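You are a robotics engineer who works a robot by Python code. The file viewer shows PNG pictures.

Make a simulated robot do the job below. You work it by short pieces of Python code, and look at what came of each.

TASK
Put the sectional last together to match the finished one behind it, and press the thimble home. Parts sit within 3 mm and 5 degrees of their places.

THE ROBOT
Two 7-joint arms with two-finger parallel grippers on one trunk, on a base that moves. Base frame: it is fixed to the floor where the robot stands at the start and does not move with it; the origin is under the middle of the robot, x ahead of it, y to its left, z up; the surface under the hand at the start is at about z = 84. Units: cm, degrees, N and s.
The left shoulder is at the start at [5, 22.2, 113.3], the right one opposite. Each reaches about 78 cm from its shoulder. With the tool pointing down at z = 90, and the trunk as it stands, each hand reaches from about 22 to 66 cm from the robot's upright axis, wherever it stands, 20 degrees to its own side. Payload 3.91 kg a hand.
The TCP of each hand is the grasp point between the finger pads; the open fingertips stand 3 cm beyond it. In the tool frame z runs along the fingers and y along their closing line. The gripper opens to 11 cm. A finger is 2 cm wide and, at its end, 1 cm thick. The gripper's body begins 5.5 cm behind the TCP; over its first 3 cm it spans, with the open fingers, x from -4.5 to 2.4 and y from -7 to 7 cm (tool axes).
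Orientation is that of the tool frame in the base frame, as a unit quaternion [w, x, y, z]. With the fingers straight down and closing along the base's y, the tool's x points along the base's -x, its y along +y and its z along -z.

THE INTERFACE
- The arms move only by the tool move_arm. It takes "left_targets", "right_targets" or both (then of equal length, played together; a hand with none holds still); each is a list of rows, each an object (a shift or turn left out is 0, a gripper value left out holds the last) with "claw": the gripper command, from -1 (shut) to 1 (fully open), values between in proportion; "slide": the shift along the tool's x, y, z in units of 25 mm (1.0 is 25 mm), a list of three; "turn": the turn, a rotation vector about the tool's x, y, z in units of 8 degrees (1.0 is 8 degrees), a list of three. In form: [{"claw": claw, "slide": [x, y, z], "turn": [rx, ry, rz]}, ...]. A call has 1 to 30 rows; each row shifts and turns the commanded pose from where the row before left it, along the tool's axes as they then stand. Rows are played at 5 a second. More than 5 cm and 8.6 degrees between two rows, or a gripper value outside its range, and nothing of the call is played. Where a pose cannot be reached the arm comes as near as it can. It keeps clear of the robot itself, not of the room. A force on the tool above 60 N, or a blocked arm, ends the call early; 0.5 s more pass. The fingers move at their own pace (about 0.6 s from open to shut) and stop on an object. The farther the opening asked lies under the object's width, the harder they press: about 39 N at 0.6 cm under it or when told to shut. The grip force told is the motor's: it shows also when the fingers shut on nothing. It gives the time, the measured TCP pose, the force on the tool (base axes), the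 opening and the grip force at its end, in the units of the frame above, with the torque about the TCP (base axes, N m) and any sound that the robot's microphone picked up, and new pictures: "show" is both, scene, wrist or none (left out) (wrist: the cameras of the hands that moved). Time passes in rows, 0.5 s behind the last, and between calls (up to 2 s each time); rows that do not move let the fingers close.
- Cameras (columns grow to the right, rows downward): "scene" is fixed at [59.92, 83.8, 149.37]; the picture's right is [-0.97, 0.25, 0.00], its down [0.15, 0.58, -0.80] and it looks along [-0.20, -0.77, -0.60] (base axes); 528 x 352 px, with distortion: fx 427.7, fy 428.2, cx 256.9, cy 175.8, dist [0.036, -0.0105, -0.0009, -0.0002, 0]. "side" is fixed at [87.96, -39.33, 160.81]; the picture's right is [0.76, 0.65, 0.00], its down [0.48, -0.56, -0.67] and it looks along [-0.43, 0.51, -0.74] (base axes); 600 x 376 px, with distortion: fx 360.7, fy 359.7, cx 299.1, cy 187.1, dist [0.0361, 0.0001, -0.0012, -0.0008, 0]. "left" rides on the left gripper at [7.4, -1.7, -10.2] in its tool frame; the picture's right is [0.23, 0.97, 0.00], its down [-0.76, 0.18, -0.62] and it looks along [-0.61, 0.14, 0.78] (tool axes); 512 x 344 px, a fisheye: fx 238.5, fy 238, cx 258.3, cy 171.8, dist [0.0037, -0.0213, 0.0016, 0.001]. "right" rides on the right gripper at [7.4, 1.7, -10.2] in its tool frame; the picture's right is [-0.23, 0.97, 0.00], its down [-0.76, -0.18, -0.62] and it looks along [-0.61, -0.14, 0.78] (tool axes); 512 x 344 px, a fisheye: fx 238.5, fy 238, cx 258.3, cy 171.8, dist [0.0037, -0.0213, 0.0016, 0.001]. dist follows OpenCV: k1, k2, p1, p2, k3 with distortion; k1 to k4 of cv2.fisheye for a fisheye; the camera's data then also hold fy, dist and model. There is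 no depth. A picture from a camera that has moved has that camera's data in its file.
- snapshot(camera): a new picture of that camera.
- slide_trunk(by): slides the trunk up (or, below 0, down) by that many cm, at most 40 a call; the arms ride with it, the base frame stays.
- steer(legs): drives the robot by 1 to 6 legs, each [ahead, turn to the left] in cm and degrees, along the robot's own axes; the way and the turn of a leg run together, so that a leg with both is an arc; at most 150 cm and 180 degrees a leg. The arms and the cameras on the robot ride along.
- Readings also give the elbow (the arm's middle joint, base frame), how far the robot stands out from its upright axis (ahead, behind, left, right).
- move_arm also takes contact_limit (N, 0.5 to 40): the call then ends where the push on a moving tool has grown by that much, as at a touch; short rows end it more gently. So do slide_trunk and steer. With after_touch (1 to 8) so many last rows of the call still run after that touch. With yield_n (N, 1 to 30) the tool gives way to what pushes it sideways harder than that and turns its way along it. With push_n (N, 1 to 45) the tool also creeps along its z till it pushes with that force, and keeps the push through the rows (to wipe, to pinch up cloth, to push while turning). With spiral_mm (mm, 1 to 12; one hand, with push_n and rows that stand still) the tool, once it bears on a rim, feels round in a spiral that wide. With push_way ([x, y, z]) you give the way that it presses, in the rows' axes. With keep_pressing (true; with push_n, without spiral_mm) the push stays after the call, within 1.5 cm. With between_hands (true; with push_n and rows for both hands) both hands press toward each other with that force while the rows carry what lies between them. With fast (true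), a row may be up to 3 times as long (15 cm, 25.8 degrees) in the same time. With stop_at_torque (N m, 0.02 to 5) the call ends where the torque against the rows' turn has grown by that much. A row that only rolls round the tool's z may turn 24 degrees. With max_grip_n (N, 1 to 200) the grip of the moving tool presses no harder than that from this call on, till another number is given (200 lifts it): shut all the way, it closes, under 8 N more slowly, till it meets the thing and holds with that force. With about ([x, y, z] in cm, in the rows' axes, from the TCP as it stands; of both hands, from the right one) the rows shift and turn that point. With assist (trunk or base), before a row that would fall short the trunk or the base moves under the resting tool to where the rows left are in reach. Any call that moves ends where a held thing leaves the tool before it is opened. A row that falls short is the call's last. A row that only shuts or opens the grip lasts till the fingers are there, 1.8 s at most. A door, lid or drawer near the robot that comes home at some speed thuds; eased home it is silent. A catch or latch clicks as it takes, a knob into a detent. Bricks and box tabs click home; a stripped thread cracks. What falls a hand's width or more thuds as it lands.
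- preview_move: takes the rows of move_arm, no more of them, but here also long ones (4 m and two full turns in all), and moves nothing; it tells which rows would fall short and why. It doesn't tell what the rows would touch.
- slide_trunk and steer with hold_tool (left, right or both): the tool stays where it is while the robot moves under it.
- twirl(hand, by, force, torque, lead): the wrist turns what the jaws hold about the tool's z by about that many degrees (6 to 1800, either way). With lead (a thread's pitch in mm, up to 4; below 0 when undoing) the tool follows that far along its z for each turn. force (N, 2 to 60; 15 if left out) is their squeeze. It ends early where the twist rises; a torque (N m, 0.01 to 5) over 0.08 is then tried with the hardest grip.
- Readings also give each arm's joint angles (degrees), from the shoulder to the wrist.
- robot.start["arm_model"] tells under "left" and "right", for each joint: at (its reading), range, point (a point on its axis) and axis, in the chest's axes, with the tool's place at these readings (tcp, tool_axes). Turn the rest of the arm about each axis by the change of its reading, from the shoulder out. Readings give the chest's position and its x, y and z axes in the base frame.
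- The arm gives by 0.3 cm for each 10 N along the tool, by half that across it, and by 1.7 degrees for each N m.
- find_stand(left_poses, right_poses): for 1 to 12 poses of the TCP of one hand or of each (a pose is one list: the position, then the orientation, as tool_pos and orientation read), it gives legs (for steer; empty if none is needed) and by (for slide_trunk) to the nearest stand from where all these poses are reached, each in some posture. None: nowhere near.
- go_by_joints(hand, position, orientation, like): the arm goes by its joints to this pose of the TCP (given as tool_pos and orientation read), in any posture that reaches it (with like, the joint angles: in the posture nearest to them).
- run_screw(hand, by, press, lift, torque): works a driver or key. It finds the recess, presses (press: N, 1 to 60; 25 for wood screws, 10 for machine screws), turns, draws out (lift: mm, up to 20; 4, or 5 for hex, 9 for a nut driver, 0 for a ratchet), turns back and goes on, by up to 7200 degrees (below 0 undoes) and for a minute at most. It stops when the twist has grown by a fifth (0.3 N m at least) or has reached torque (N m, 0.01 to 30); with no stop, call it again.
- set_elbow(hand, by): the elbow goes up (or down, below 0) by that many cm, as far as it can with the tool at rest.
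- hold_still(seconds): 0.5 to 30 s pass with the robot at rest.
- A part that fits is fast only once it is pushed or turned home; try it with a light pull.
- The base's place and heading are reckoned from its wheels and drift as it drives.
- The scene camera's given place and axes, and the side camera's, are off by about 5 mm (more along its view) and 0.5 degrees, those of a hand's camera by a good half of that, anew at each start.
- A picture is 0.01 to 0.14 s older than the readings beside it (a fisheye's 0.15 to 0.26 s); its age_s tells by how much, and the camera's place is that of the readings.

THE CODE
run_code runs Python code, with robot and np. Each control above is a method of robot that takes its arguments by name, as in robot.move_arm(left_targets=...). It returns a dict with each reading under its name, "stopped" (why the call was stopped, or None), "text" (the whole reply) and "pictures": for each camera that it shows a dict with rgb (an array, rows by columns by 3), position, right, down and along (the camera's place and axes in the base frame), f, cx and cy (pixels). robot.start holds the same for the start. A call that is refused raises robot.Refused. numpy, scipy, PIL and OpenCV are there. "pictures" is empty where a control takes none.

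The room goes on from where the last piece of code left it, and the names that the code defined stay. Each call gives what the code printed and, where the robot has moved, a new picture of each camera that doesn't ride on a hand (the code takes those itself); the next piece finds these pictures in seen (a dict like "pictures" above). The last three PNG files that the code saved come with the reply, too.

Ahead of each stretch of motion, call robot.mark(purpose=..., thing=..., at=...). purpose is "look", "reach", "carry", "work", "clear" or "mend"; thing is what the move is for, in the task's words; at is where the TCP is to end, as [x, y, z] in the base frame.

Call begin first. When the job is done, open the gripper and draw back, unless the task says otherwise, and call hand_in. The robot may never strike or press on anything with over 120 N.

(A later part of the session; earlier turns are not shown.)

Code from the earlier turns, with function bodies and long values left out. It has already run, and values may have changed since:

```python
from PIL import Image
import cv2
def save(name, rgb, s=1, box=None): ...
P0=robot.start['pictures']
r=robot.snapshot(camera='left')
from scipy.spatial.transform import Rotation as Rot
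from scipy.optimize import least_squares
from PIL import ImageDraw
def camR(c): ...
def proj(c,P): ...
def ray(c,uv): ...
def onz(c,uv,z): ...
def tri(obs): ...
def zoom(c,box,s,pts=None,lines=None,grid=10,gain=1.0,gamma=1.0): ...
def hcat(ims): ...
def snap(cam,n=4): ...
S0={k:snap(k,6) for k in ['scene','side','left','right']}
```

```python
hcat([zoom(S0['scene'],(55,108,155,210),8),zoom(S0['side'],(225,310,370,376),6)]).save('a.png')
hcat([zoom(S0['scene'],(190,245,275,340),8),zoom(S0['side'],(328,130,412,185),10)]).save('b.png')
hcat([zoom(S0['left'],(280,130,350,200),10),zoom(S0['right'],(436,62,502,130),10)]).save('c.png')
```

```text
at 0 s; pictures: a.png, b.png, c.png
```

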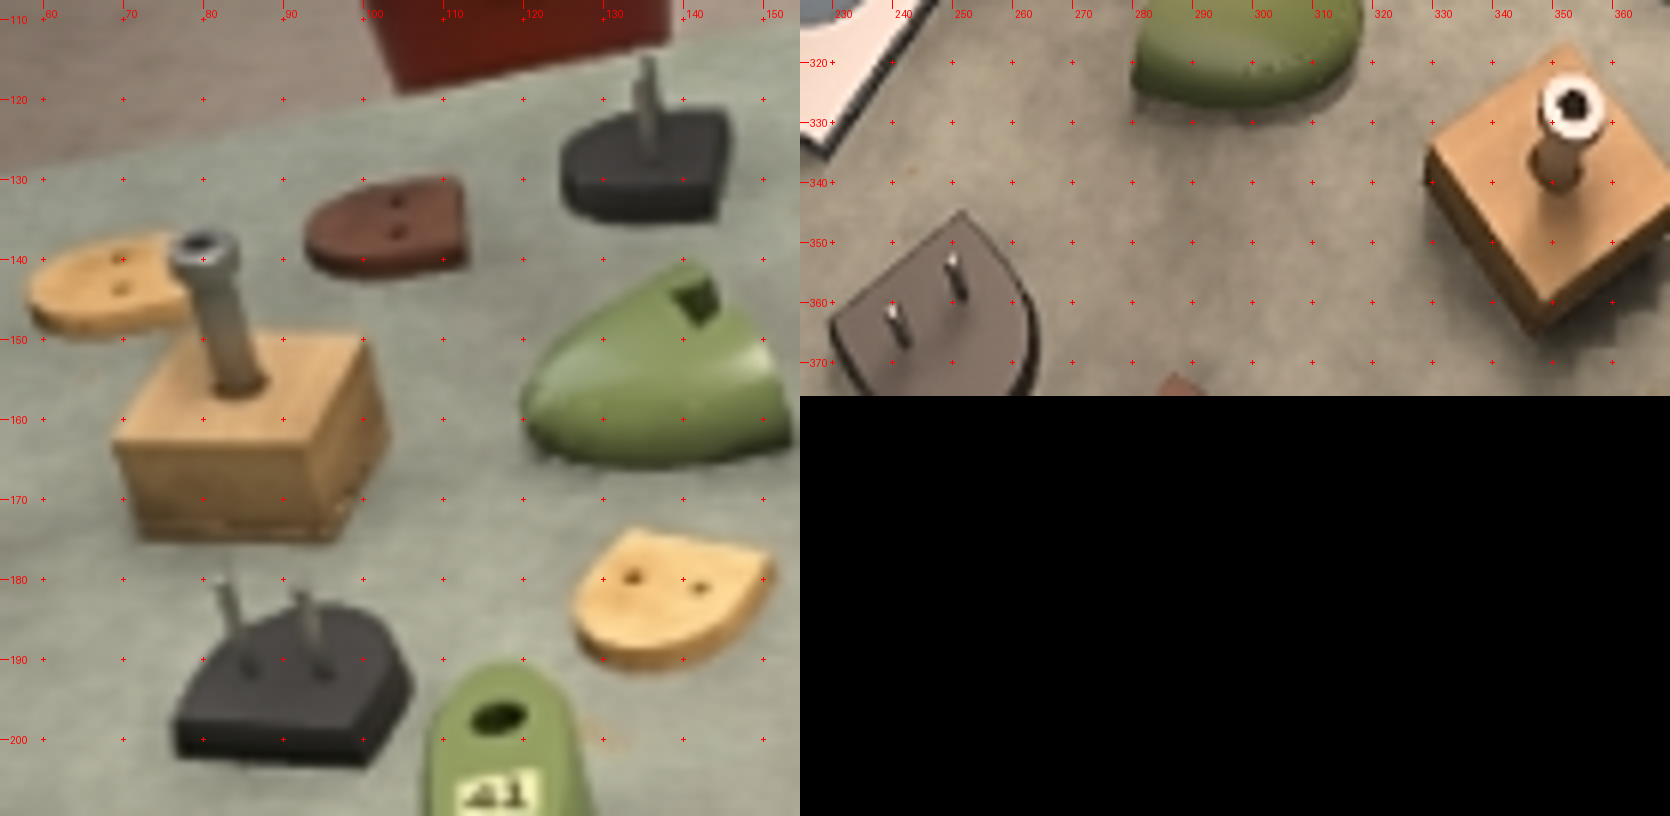

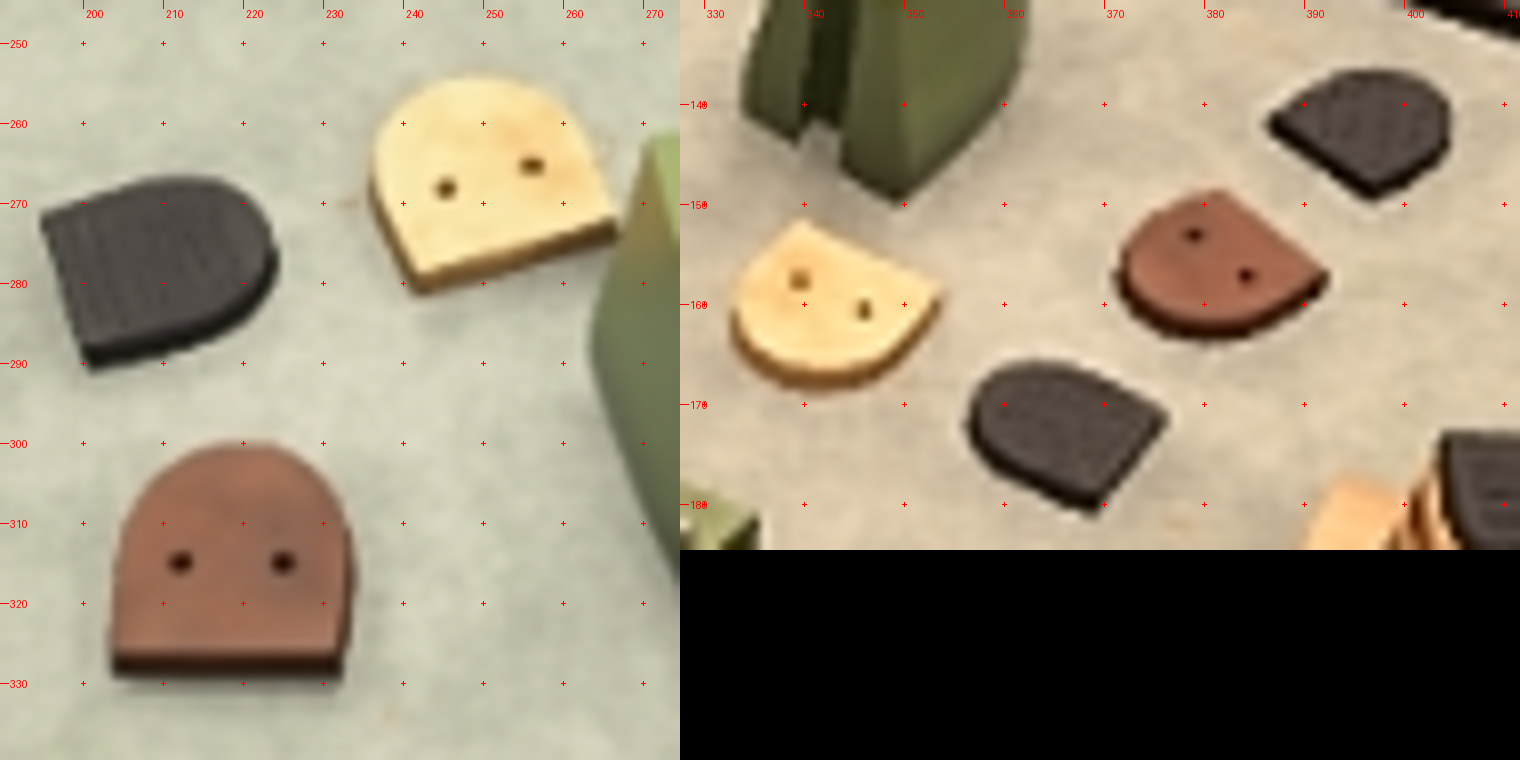

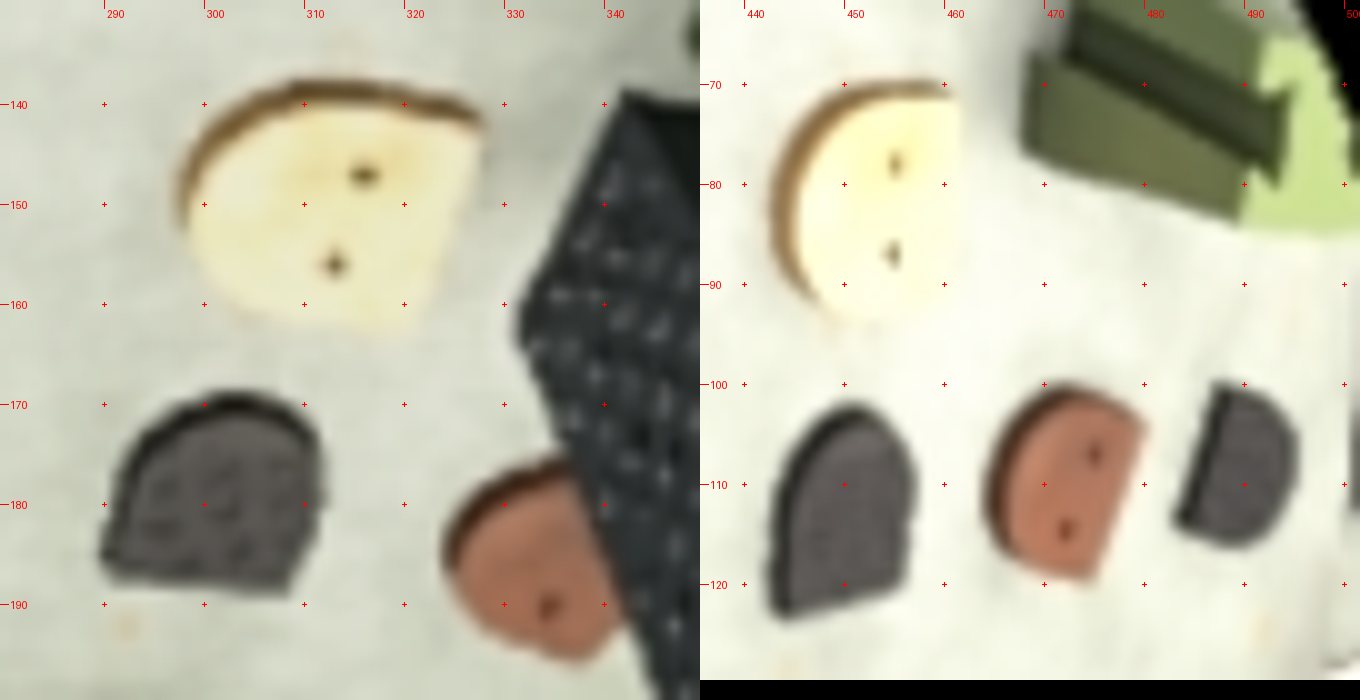

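```python
def blob(c,uv,r=3,sign=-1):
    g=np.asarray(c['rgb'],float).mean(2); u,v=uv
    for it in range(3):
        ui,vi=int(round(u)),int(round(v))
        p=g[vi-r:vi+r+1,ui-r:ui+r+1]
        bg=np.median(np.r_[p[0],p[-1],p[:,0],p[:,-1]])
        w=sign*(p-bg); w=np.clip(w-0.25*w.max(),0,None)
        yy,xx=np.mgrid[vi-r:vi+r+1,ui-r:ui+r+1]
        u,v=(w*xx).sum()/w.sum(),(w*yy).sum()/w.sum()
    return np.array([u,v])
OBS={ # name: {cam:(uv,r)}
'tanA1':{'scene':((256,265),3),'side':((339.5,157.5),3),'left':((316,147),3),'right':((455,78),3)},
'tanA2':{'scene':((245.3,268),3),'side':((346,160.5),3),'left':((313,156),3),'right':((455,87),3)},
'brA1':{'scene':((225,315),3),'side':((379,153),2),'right':((475,107),2)},
'brA2':{'scene':((212,315),3),'side':((384,157),2),'left':((334.5,190),2),'right':((472,114.5),2)},
'tanB1':{'scene':((142,181),3),'side':((327.8,270.8),3),'right':((328,176),2)},
'tanB2':{'scene':((133.7,179.6),3),'side':((332,278.8),3),'right':((325.5,183),2)},
'heelhole':{'scene':((290.5,281.8),7),'side':((353.5,118.6),4),'left':((378.7,165),5)},
'conehole':{'scene':((116.8,197.3),5),'side':((374.4,241),5)},
'thimble':{'scene':((79.5,138),0),'side':((353.4,327),0)},
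'sthimble':{'scene':((14,230.4),0),'side':((477.7,209.6),0)},
'pinF':{'scene':((199.5,182.4),0),'side':((323.5,187.3),0),'left':((212.3,185.2),0),'right':((406,136.7),0)},
'pinR':{'scene':((202.6,188.0),0),'side':((327.4,182.2),0),'left':((223.7,186.3),0),'right':((415.6,133.2),0)},
'brB1':{'scene':((15.5,198),2),'side':((441.5,358.5),3)},
'brB2':{'scene':((25.5,197.4),2),'side':((431.6,350),3)},
}
OB={}
for n,o in OBS.items():
    OB[n]={}
    for k,(uv,r_) in o.items():
        OB[n][k]=blob(S0[k],uv,r_) if r_ else np.array(uv,float)
    p,e=tri([(S0[k],uv) for k,uv in OB[n].items()])
    print(n,p.round(2),{k:(OB[n][k].round(1).tolist(),x.tolist()) for k,x in zip(OB[n],e)})
hcat([zoom(S0['scene'],(158,112,226,176),8),zoom(S0['side'],(188,232,290,340),8)]).save('a.png')
hcat([zoom(S0['right'],(185,90,345,215),8)]).save('b.png')
hcat([zoom(S0['left'],(50,105,175,205),10)]).save('c.png')
```

```text
tanA1 [46.05 29.   85.13] {'scene': ([256.1, 265.3], [0.0, -2.3]), 'side': ([339.5, 157.6], [1.0, 2.8]), 'left': ([316.0, 147.1], [0.7, 0.7]), 'right': ([455.1, 78.0], [2.0, -2.2])}
tanA2 [48.3  29.22 85.09] {'scene': ([245.3, 268.1], [-0.2, -1.9]), 'side': ([346.4, 161.0], [0.6, 2.5]), 'left': ([313.0, 156.0], [0.7, 0.8]), 'right': ([454.9, 87.0], [1.8, -2.0])}
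brA1 [54.03 38.56 85.15] {'scene': ([224.9, 314.9], [0.4, -2.3]), 'side': ([378.9, 153.0], [1.2, 2.6]), 'right': ([475.0, 107.0], [2.2, -1.4])}
brA2 [56.17 37.94 85.09] {'scene': ([212.2, 314.8], [0.4, -2.3]), 'side': ([384.2, 157.1], [0.9, 2.8]), 'left': ([334.4, 190.2], [0.5, 0.4]), 'right': ([472.2, 114.5], [2.1, -1.4])}
tanB1 [66.3  -3.49 85.4 ] {'scene': ([142.1, 181.1], [0.9, -1.7]), 'side': ([327.4, 270.4], [1.1, 2.0]), 'right': ([327.7, 175.8], [1.6, -1.2])}
tanB2 [68.25 -4.51 85.43] {'scene': ([133.7, 179.7], [0.9, -1.7]), 'side': ([331.4, 278.4], [1.2, 2.0]), 'right': ([323.8, 183.2], [1.5, -1.2])}
heelhole [42.81 39.77 92.15] {'scene': ([290.5, 281.7], [0.1, -2.8]), 'side': ([353.6, 118.7], [1.0, 1.9]), 'left': ([377.2, 167.3], [2.9, -0.7])}
conehole [71.16  7.76 90.01] {'scene': ([116.9, 197.4], [1.7, -0.6]), 'side': ([374.4, 241.1], [1.4, 0.7])}
thimble [ 79.29 -13.17  93.47] {'scene': ([79.5, 138.0], [1.5, -0.4]), 'side': ([353.4, 327.0], [1.8, 0.9])}
sthimble [85.81 23.61 98.73] {'scene': ([14.0, 230.4], [2.4, -0.4]), 'side': ([477.7, 209.6], [1.8, 0.4])}
pinF [53.72 10.37 93.15] {'scene': ([199.5, 182.4], [0.5, -2.3]), 'side': ([323.5, 187.3], [0.5, 2.8]), 'left': ([212.3, 185.2], [1.0, 1.0]), 'right': ([406.0, 136.7], [1.9, -2.1])}
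pinR [53.38 12.45 93.15] {'scene': ([202.6, 188.0], [0.4, -2.3]), 'side': ([327.4, 182.2], [0.6, 2.6]), 'left': ([223.7, 186.3], [1.1, 0.6]), 'right': ([415.6, 133.2], [1.7, -1.7])}
brB1 [94.56 -3.79 85.34] {'scene': ([14.7, 197.6], [1.9, -0.2]), 'side': ([440.8, 358.1], [2.1, 0.8])}
brB2 [92.4  -3.52 85.32] {'scene': ([24.9, 197.0], [1.9, -0.3]), 'side': ([431.2, 349.3], [2.0, 0.8])}
at 0 s; pictures: a.png, b.png, c.png
```

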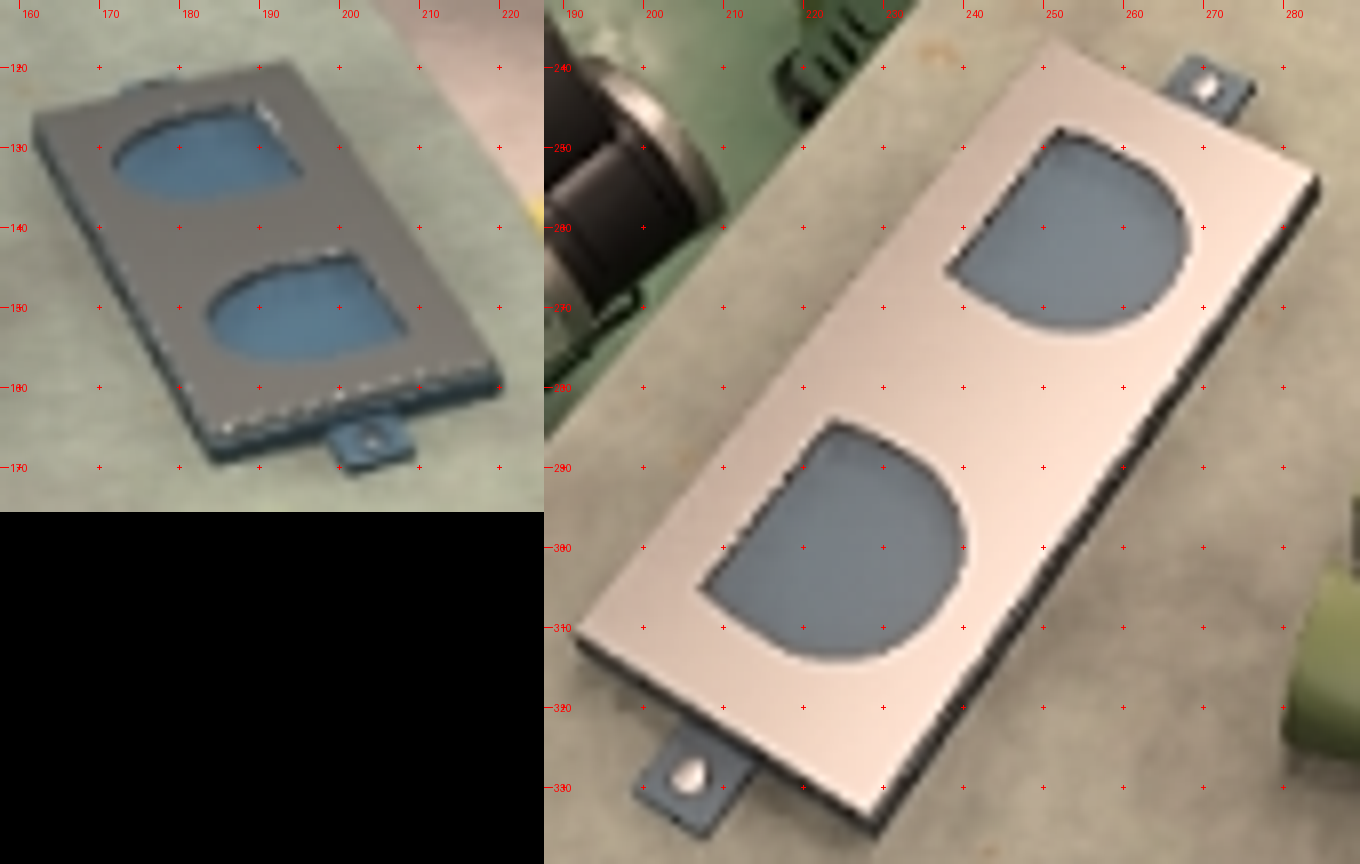

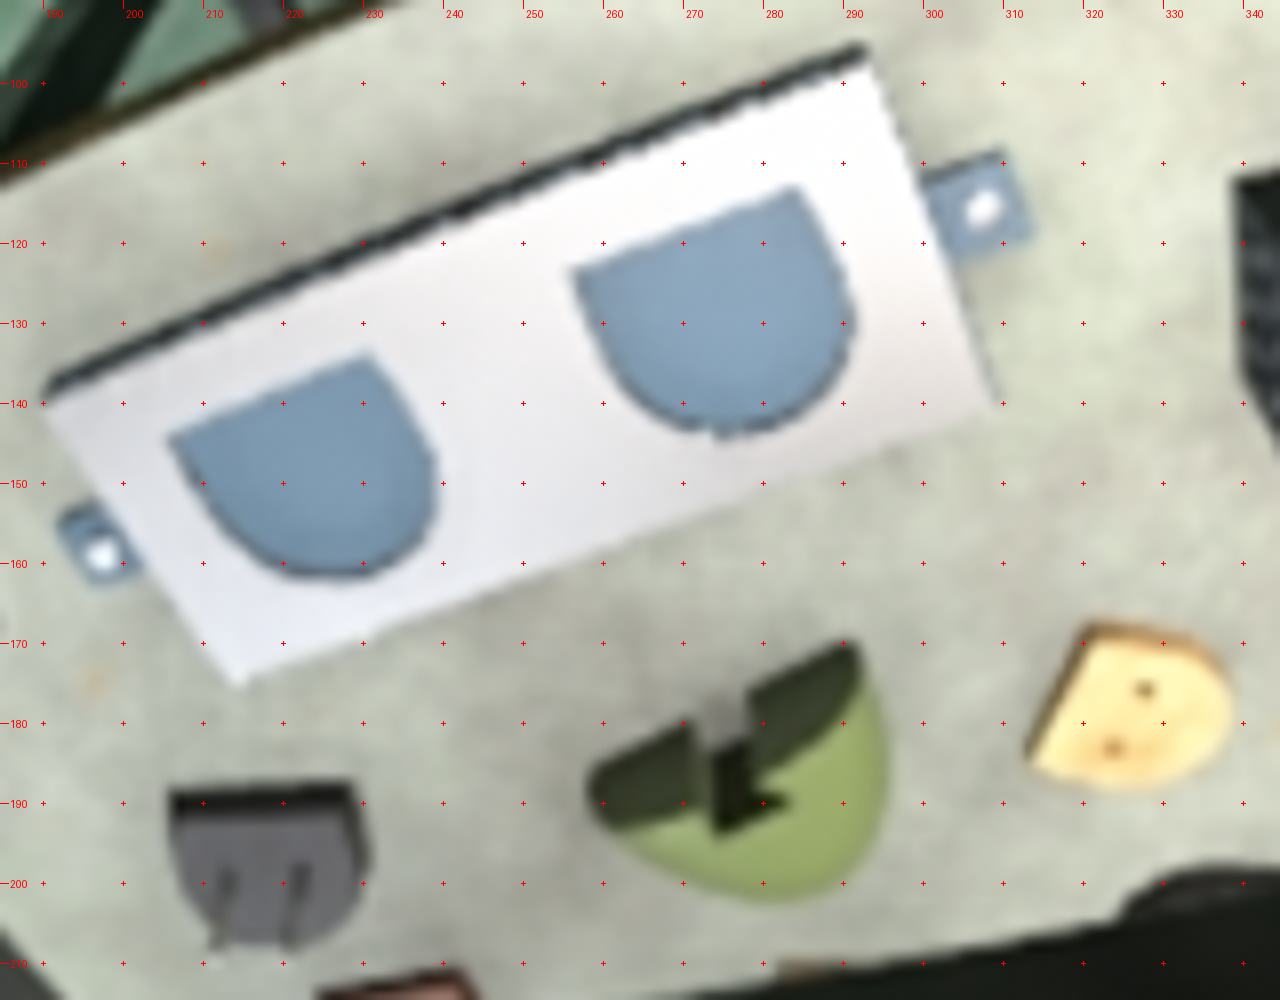

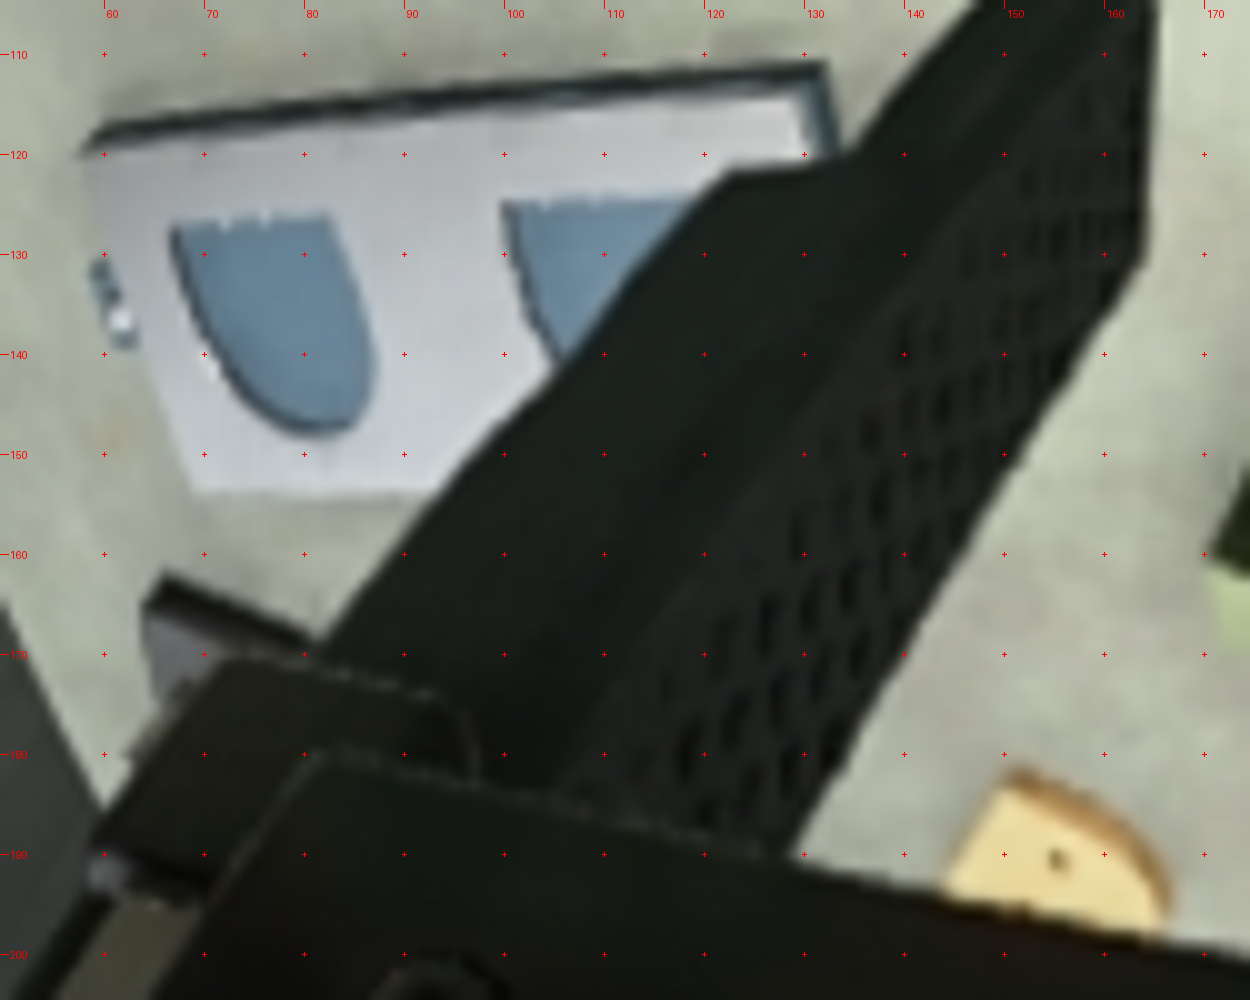

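```python
VIEWS={k:(k,S0[k]) for k in S0}   # view name -> (camera, data)
def add(n,**o):
    OB.setdefault(n,{}).update({k:np.array(v,float) for k,v in o.items()})
add('heelhole',left=(378.7,165.0))
add('tanB1',left=blob(S0['left'],(155.3,190.6),2))
add('scrL',side=(270.3,242.3),right=(307.5,115.5),scene=(204,166.3))
add('scrR',side=(205.7,328.4),right=(197.4,158.8),left=(61.7,136.5))
add('pl1',scene=(161.8,126.2),side=(228.8,333.2),right=(214.3,175.5),left=(69,153.8))
add('pl2',scene=(193.8,119.2),side=(191.3,310.2),right=(189.8,140.3),left=(57.6,120.3))
add('pl3',scene=(220,157.3),side=(251.2,236.2),right=(293.2,97.3),left=(129,114.2))
add('pl4',scene=(183.6,165.5),side=(284,253.2),right=(308.8,140))
def adj(c,d):
    o=dict(c); R=camR(c); R2=Rot.from_rotvec(np.radians(d[3:6])).as_matrix()@R
    o['position']=np.array(c['position'])+R.T@d[:3]; o['right'],o['down'],o['along']=R2
    return o
CAMS=['scene','side','left','right']
def BA(extra=None,verbose=True):
    global C,PT,DC
    names=[n for n in OB if len(OB[n])>=2]; vs=[v for v in VIEWS if VIEWS[v][0] in('left','right')]
    p0=np.array([tri([(VIEWS[k][1],uv) for k,uv in OB[n].items()])[0] for n in names])
    def unpack(x):
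        dc={k:x[6*i:6*i+6] for i,k in enumerate(CAMS)}
        dv={k:x[24+6*i:30+6*i] for i,k in enumerate(vs)}
        pts=dict(zip(names,x[24+6*len(vs):].reshape(-1,3)))
        cs={v:adj(VIEWS[v][1],dc[VIEWS[v][0]]+dv.get(v,0)) for v in VIEWS}
        return dc,dv,pts,cs
    def res(x):
        dc,dv,pts,cs=unpack(x); r=[]
        for v in VIEWS:
            ns=[n for n in names if v in OB[n]]
            if ns: r.append(((proj(cs[v],[pts[n] for n in ns])-np.array([OB[n][v] for n in ns]))/0.35).ravel())
        for k in CAMS:
            s=np.array([.3,.3,.6,.3,.3,.3]) if k in('scene','side') else np.array([.17,.17,.25,.2,.2,.2])
            r.append(dc[k]/s)
        for v in vs: r.append(dv[v]/np.array([.06,.06,.06,.08,.08,.08]))
        if extra: r.append(extra(pts))
        return np.concatenate(r)
    x0=np.r_[np.zeros(24+6*len(vs)),p0.ravel()]
    s=least_squares(res,x0,loss='soft_l1',f_scale=2.0)
    DC,dv,PT,C=unpack(s.x)
    if verbose:
        for k in CAMS: print(k,DC[k].round(2))
        for k in vs: print(' ',k,dv[k].round(2))
        for n in names: print(n,PT[n].round(2),{k:(proj(C[k],PT[n])[0]-OB[n][k]).round(1).tolist() for k in OB[n]})
def extra(p):
    zs=np.array([p[n][2] for n in['tanA1','tanA2','brA1','brA2','tanB1','tanB2','brB1','brB2']])
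    z2=np.array([p[n][2] for n in['pl1','pl2','pl3','pl4']])
    return np.r_[(zs-zs.mean())/.05,(z2-z2.mean())/.05]
BA(extra)
```

```text
scene [-0.07 -0.1   0.67 -0.19 -0.02  0.18]
side [ 0.1   0.27 -0.06  0.25 -0.07  0.06]
left [ 0.13  0.09  0.29  0.11 -0.12 -0.01]
right [-0.11 -0.07 -0.55 -0.23 -0.19 -0.07]
  left [ 0.02  0.01  0.01  0.02 -0.02 -0.  ]
  right [-0.01 -0.01 -0.02 -0.03 -0.03 -0.01]
tanA1 [46.06 28.99 85.27] {'scene': [-0.1, -0.1], 'side': [0.2, 0.1], 'left': [-0.1, -0.1], 'right': [0.1, -0.2]}
tanA2 [48.27 29.2  85.27] {'scene': [-0.2, 0.1], 'side': [-0.3, -0.3], 'left': [-0.1, 0.0], 'right': [0.0, -0.1]}
brA1 [53.98 38.44 85.27] {'scene': [0.0, -0.1], 'side': [0.1, 0.1], 'right': [0.1, -0.1]}
brA2 [56.12 37.9  85.27] {'scene': [-0.0, 0.0], 'side': [-0.0, 0.0], 'left': [-0.1, -0.1], 'right': [0.3, 0.0]}
tanB1 [66.36 -3.62 85.27] {'scene': [0.1, 0.0], 'side': [-0.1, -0.0], 'right': [-0.2, 0.1], 'left': [0.2, 0.2]}
tanB2 [68.33 -4.62 85.28] {'scene': [0.0, 0.1], 'side': [0.1, 0.0], 'right': [-0.1, -0.1]}
heelhole [42.82 39.6  92.05] {'scene': [-0.0, -0.0], 'side': [-0.0, 0.1], 'left': [0.0, 0.0]}
conehole [71.35  7.27 89.93] {'scene': [-0.1, 0.0], 'side': [-0.1, -0.0]}
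thimble [ 79.47 -13.59  93.44] {'scene': [0.1, -0.0], 'side': [0.0, 0.0]}
sthimble [85.97 23.06 98.59] {'scene': [-0.0, 0.0], 'side': [-0.0, -0.0]}
pinF [53.79 10.47 93.11] {'scene': [0.1, -0.0], 'side': [0.1, 0.2], 'left': [-0.1, 0.3], 'right': [0.1, -0.3]}
pinR [53.43 12.56 93.14] {'scene': [0.1, -0.1], 'side': [0.1, -0.1], 'left': [0.1, -0.1], 'right': [-0.2, 0.1]}
brB1 [94.72 -4.27 85.28] {'scene': [0.0, 0.1], 'side': [0.0, 0.0]}
brB2 [92.56 -4.   85.27] {'scene': [-0.0, 0.0], 'side': [-0.0, -0.0]}
scrL [50.8  -6.49 84.93] {'side': [-0.1, -0.0], 'right': [-0.0, 0.2], 'scene': [0.2, 0.2]}
scrR [ 55.31 -30.42  85.1 ] {'side': [0.2, 0.0], 'right': [0.1, -0.0], 'left': [-0.3, -0.1]}
pl1 [ 59.87 -28.14  85.76] {'scene': [-0.3, -0.0], 'side': [-0.1, -0.0], 'right': [-0.3, -0.5], 'left': [0.7, 0.3]}
pl2 [ 50.28 -29.99  85.74] {'scene': [-0.1, 0.0], 'side': [0.2, 0.0], 'right': [0.0, -0.0], 'left': [-0.3, -0.2]}
pl3 [46.29 -8.63 85.71] {'scene': [-0.1, -0.4], 'side': [-0.3, -0.1], 'right': [0.1, 0.2], 'left': [0.3, -0.1]}
pl4 [55.83 -6.97 85.73] {'scene': [0.4, 0.1], 'side': [-0.1, 0.1], 'right': [0.1, 0.4]}
at 0 s; pictures: none, as the robot has not moved
```

```python
def T(name,**o):
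    p,e=tri([(C[k],np.array(v,float)) for k,v in o.items()]); print(name,p.round(2),[x.tolist() for x in e]); return p
# middle block
T('rear tongue top outer +x',scene=(201.3,200.3),side=(335.3,180.6),left=(237.2,188.2),right=(422.5,132))
T('rear tongue top outer -x',scene=(212.6,196.8),side=(327,177.3),left=(237.3,177.6),right=(422,121.2))
T('rear neck +x',scene=(200.3,195.6),side=(331.3,184),left=(229.3,185.7))
T('rear neck -x',scene=(208.2,192.8),left=(229.2,178.8),right=(416.7,125.3))
T('rear face top +x',scene=(193.6,197.3),side=(336.5,186),left=(229.3,191.2))
T('rear face top -x',scene=(214.2,191.3),side=(321.3,179.7),left=(228.8,173.4),right=(415.8,119.6))
T('rear tongue bottom -x',scene=(214.4,224),left=(239.3,153.6))
T('rear face bottom -x',scene=(219.8,217.3),left=(232,146.5),right=(397,99))
T('front tongue top -x',scene=(194.3,175.6),side=(299.5,223.4),left=(170,160.5))
T('front tongue top +x',scene=(184.6,178.6),side=(308.8,227.7),left=(171.7,169))
T('front neck -x',side=(303.8,218.6),left=(176.7,163.3))
T('front neck +x',side=(310.2,221.2),scene=(188,180))
T('front tongue bottom -x',side=(299.8,231.4),left=(174.5,150.7))
print('heel')
T('face top +x',scene=(271,261.4),side=(349.5,129.7),right=(489.5,84))
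T('face top -x',scene=(295,257.7),side=(338.2,122.7),right=(492.3,65),left=(364.7,149))
T('neck +x',scene=(278.3,260.3),side=(345.3,127.2),right=(490.7,78.3))
T('neck -x',scene=(287.8,258.7),side=(341.2,124.7),right=(491.5,71),left=(361.2,155))
T('deep +x',scene=(278.5,266.8),side=(349.7,126),right=(493.3,80.5))
T('deep -x',scene=(292.4,265.2),side=(343.3,122.1),right=(495,69.7),left=(367.8,155.3))
T('bottom +x',side=(349.3,150.3),right=(467.7,77))
T('bottom -x',side=(333.7,141),right=(470,50.5),left=(353,124.6))
print('toe')
T('deep +y',scene=(141.8,148.6),side=(295.8,294.6),right=(283.5,189.7))
T('deep -y',scene=(138,144.3),side=(292,306.4),right=(274,194.8))
T('neck +y',scene=(144.5,145.8),side=(288.7,293.5),right=(279,187.8))
T('neck -y',scene=(143,141.8),side=(286.3,301.3),right=(272.5,190.7))
T('corner +y',scene=(153.6,163.3),right=(290.5,169.3))
print('block')
T('c1',scene=(68.7,162.8),side=(372.3,338.3))
T('c2',scene=(93,162.8),side=(352.3,316.3))
T('c3',scene=(100.6,149.2),side=(329.3,334))
T('pinbase F',scene=(199.8,185.6),side=(323.3,190.3),left=(212.8,182))
```

```text
rear tongue top outer +x [54.17 15.1  92.09] [[-0.0, -0.3], [0.3, 0.1], [0.1, -0.5], [0.1, 0.1]]
rear tongue top outer -x [51.75 14.63 92.06] [[-0.0, 0.0], [0.0, 0.1], [-0.2, -0.1], [0.2, -0.0]]
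rear neck +x [54.08 13.54 92.01] [[0.3, -0.1], [0.3, 0.1], [-0.1, -0.1]]
rear neck -x [52.39 13.29 92.16] [[0.3, 0.1], [-0.1, 0.4], [-0.1, -0.0]]
rear face top +x [55.51 13.79 92.03] [[0.4, -0.1], [0.2, 0.2], [-0.0, 0.2]]
rear face top -x [51.15 12.99 92.1 ] [[-0.1, 0.1], [0.0, -0.1], [-0.2, 0.0], [0.1, -0.2]]
rear tongue bottom -x [51.82 14.57 84.33] [[-0.1, -0.1], [0.1, -0.1]]
rear face bottom -x [50.31 12.89 84.52] [[-0.1, -0.2], [0.5, -0.1], [-0.3, 0.1]]
front tongue top -x [54.04  0.96 87.98] [[0.2, 0.1], [0.2, -0.0], [-0.3, -0.0]]
front tongue top +x [56.43  1.4  87.81] [[0.0, 0.3], [-0.5, 0.1], [0.2, 0.6]]
front neck -x [54.07  2.54 88.38] [[0.1, -0.0], [-0.1, -0.1]]
front neck +x [55.77  2.89 88.44] [[-0.1, -0.0], [-0.1, 0.1]]
front tongue bottom -x [54.04  0.98 84.47] [[-0.0, 0.0], [0.0, 0.1]]
heel
face top +x [44.82 34.54 92.01] [[-0.3, 0.2], [-0.1, -0.1], [0.0, -0.1]]
face top -x [40.42 34.84 92.1 ] [[0.1, 0.2], [-0.1, 0.1], [0.2, -0.1], [-0.2, 0.3]]
neck +x [43.41 34.59 92.1 ] [[0.2, -0.3], [0.3, 0.1], [-0.0, -0.3]]
neck -x [41.73 34.73 92.1 ] [[0.1, 0.0], [0.2, 0.1], [0.3, -0.3], [-0.4, 0.1]]
deep +x [43.91 35.99 92.01] [[-0.5, 0.0], [0.0, -0.0], [0.1, -0.4]]
deep -x [41.42 36.21 92.03] [[-0.3, -0.2], [0.1, 0.1], [0.1, -0.2], [0.2, -0.0]]
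bottom +x [46.07 34.09 84.8 ] [[0.1, -0.1], [-0.1, -0.0]]
bottom -x [39.55 34.84 84.43] [[0.2, -0.1], [0.0, -0.2], [-0.3, -0.1]]
toe
deep +y [ 65.58 -13.88  88.02] [[0.2, -0.1], [-0.0, 0.3], [0.2, 0.0]]
deep -y [ 66.58 -16.25  87.97] [[-0.3, 0.1], [-0.1, -0.3], [-0.2, -0.1]]
neck +y [ 64.59 -14.73  88.29] [[1.1, -0.4], [0.9, 0.8], [0.2, 0.2]]
neck -y [ 65.1  -16.34  88.37] [[0.3, 0.4], [0.0, -0.1], [-0.2, 0.5]]
corner +y [ 63.24 -11.67  84.45] [[0.2, 0.1], [-0.0, 0.2]]
block
c1 [ 82.9  -11.05  88.42] [[0.3, -0.0], [0.3, 0.2]]
c2 [77.37 -9.95 88.21] [[-0.0, 0.0], [-0.1, -0.0]]
c3 [ 75.87 -15.8   88.17] [[-0.3, 0.1], [-0.4, -0.2]]
pinbase F [53.81 10.41 92.14] [[-0.0, 0.2], [0.0, -0.1], [-0.2, -0.0]]
at 0 s; pictures: none, as the robot has not moved
```

```python
def rect(c,o,az,z,ur,vr,s=60,pts=None,lines=None,gain=1.0,gamma=1.0,grid=1,raw=False):
    # plan view on plane z: picture right = axis az, picture up = left of it
    a=np.radians(az); e1=np.array([np.cos(a),np.sin(a),0]); e2=np.array([-np.sin(a),np.cos(a),0])
    return rect3(c,np.array([o[0],o[1],z]),e1,e2,ur,vr,s,pts,lines,gain,gamma,grid,raw)
def rect3(c,o,e1,e2,ur,vr,s=60,pts=None,lines=None,gain=1.0,gamma=1.0,grid=1,raw=False):
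    W=int((ur[1]-ur[0])*s);H=int((vr[1]-vr[0])*s)
    U,V=np.meshgrid(ur[0]+np.arange(W)/s,vr[1]-np.arange(H)/s)
    P=o+U[...,None]*e1+V[...,None]*e2
    uv=proj(c,P.reshape(-1,3)).reshape(H,W,2).astype(np.float32)
    im=cv2.remap(np.asarray(c['rgb'],np.float32),uv[...,0],uv[...,1],cv2.INTER_CUBIC)
    if raw: return im
    im=Image.fromarray((np.clip(im/255*gain,0,1)**gamma*255).astype(np.uint8)); d=ImageDraw.Draw(im)
    f=lambda p:((p[0]-ur[0])*s,(vr[1]-p[1])*s)
    if grid:
      for u in np.arange(np.ceil(ur[0]),ur[1],grid):
        d.text((f((u,0))[0]+2,2),'%g'%u,fill=(255,0,0))
        for v in np.arange(np.ceil(vr[0]),vr[1],grid):
            x,y=f((u,v)); d.line([(x-3,y),(x+3,y)],fill=(255,0,0)); d.line([(x,y-3),(x,y+3)],fill=(255,0,0))
      for v in np.arange(np.ceil(vr[0]),vr[1],grid): d.text((2,f((0,v))[1]-5),'%g'%v,fill=(255,0,0))
    for p in (pts if pts is not None else []):
        x,y=f(p); d.ellipse([x-3,y-3,x+3,y+3],outline=(0,255,255))
    for L in (lines or []): d.line([f(p) for p in L],fill=(255,0,255),width=1)
    return im
def vcat(ims):
    W=max(i.width for i in ims);H=sum(i.height for i in ims);o=Image.new('RGB',(W,H));y=0
    for i in ims:o.paste(i,(0,y));y+=i.height
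    return o
vcat([hcat([rect(C[k],(53.3,13.4),100,92.06,(-6,3),(-3,3),70) for k in ks]) for ks in (('scene','side'),('left','right'))]+[hcat([rect(C[k],(42.6,34.7),86.5,92.06,(-1,8),(-3,3),70) for k in ('scene','left')])]).save('a.png')
vcat([hcat([rect(C[k],(71.35,7.27),100,89.93,(-4,8),(-3,3),60) for k in ('scene','side')]),hcat([rect(C[k],(85.97,23.06),280,97.7,(-4,8),(-3,3),60) for k in ('scene','side')])]).save('b.png')
hcat([rect(C[k],(70,5),0,84.4,(-38,35),(-48,52),10,grid=5) for k in ('scene','side')]).save('c.png')
```

```text
at 0 s; pictures: a.png, b.png, c.png
```

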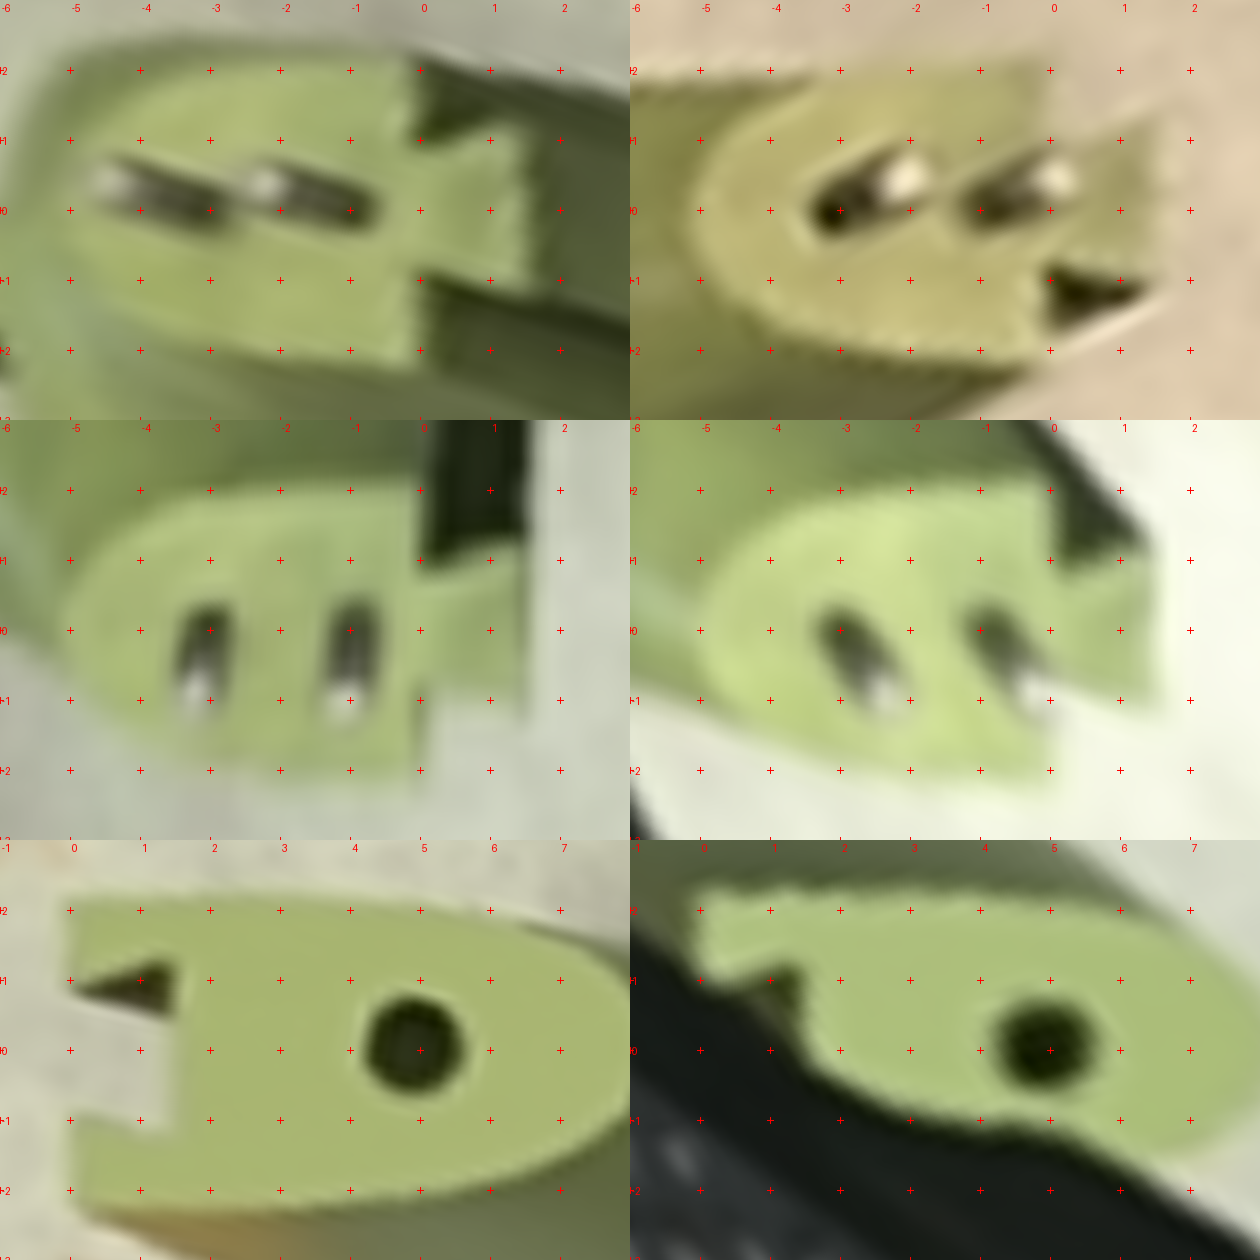

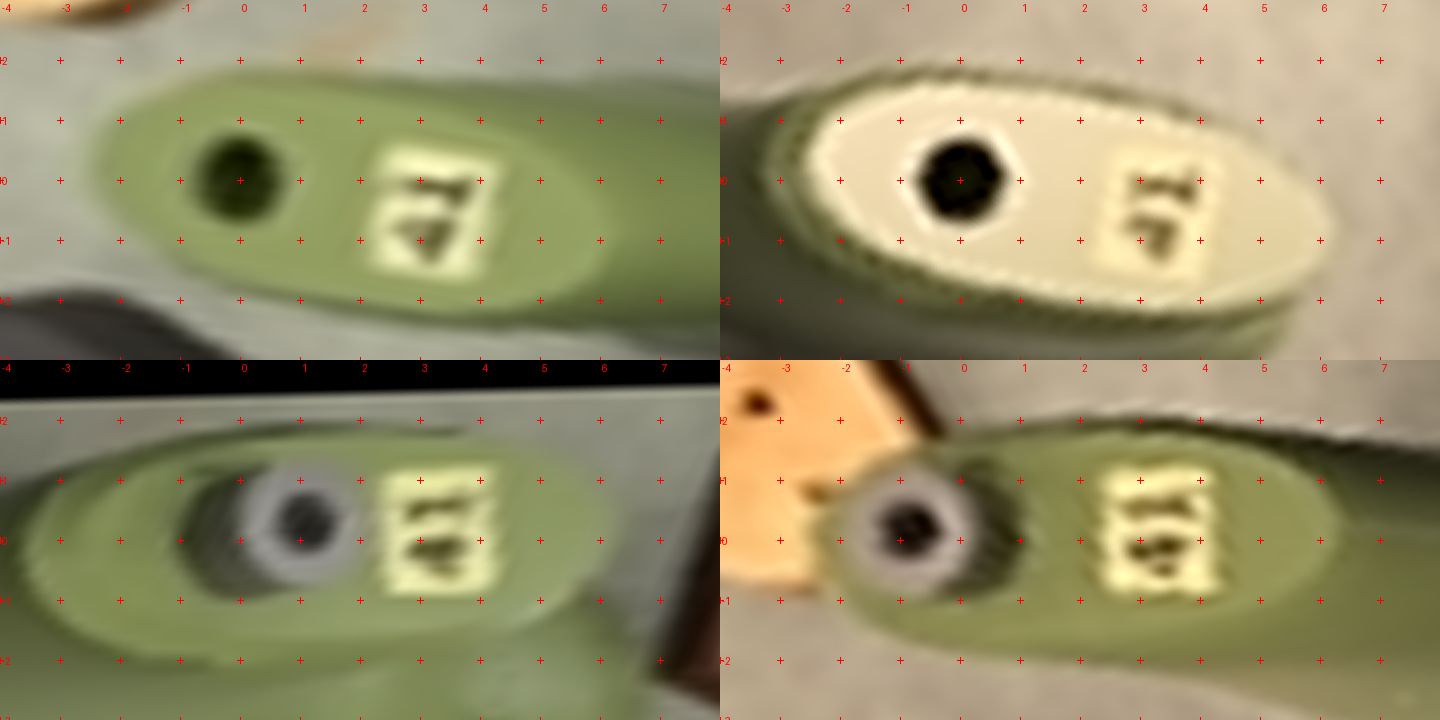

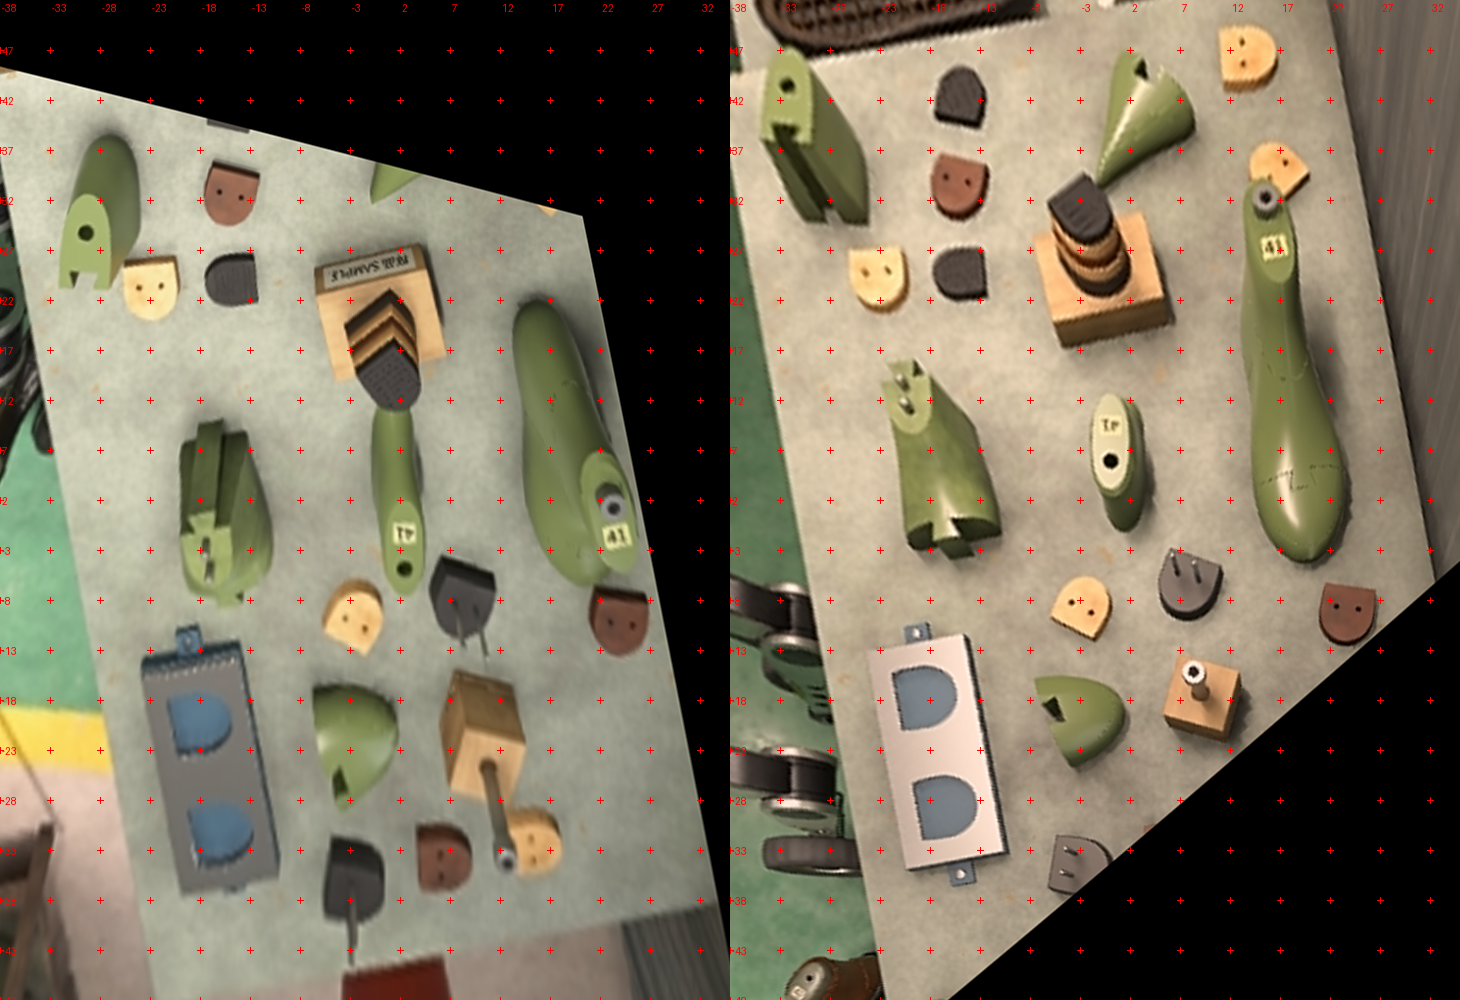

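```python
def E(az): a=np.radians(az); return np.array([np.cos(a),np.sin(a),0])
Z=np.array([0,0,1.])
vcat([hcat([rect3(C['right'],np.array([64.73,-15.64,84.4]),E(21.5+90),Z,(-6,6),(-1,5),60),rect3(C['side'],np.array([55.0,2.7,84.4]),E(10),Z,(-6,6),(-1,5),60)]),
 hcat([rect3(C['side'],np.array([42.6,34.7,84.4]),E(-3.5),Z,(-4,4),(-1,9),60),rect3(C['right'],np.array([42.6,34.7,84.4]),E(-3.5),Z,(-4,4),(-1,9),60),rect3(C['scene'],np.array([53.3,13.4,84.4]),E(10),Z,(-4,4),(-1,9),60)])]).save('a.png')
vcat([hcat([rect(C[k],(64.73,-15.64),21.5,z,(-2,9),(-5.5,5.5),45) for k in ('scene','side','right')]) for z in (84.4,85.6)]).save('b.png')
def Rdown(azx):
    x=E(azx); z=-Z; y=np.cross(z,x); return np.c_[x,y,z]
def quat(R): q=Rot.from_matrix(R).as_quat(); return [q[3],q[0],q[1],q[2]]
def q2R(q): return Rot.from_quat([q[1],q[2],q[3],q[0]]).as_matrix()
def pose(p,az): return [float(v) for v in list(p)+quat(Rdown(az))]
Lp=[pose((42.8,37.5,91.5),266.5),pose((52.8,16.3,101),280),pose((52.8,16.3,91.5),280)]
Rp=[pose((66,-15.2,87.8),201.5),pose((55.2,1.5,87.8),100),pose((71.3,9.5,89.5),91),pose((52.9,16,98),280),pose((79.5,-13.6,95),180),pose((79.5,-13.6,100),180),pose((52.4,18.2,109),180)]
print(robot.find_stand(left_poses=Lp,right_poses=Rp))
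print(robot.find_stand(left_poses=Lp,right_poses=Rp[:4]))
```

```text
{'stopped': None, 'text': 'legs: [[0.0, 18.4], [23.72, 0.0], [0.0, -3.4]]\nby: 0.0', 'legs': [[0.0, 18.4], [23.72, 0.0], [0.0, -3.4]], 'by': 0.0, 'pictures': {}}
{'stopped': None, 'text': 'legs: [[0.0, 18.4], [23.72, 0.0], [0.0, -3.4]]\nby: 0.0', 'legs': [[0.0, 18.4], [23.72, 0.0], [0.0, -3.4]], 'by': 0.0, 'pictures': {}}
at 0 s; pictures: scene, side, a.png, b.png
```

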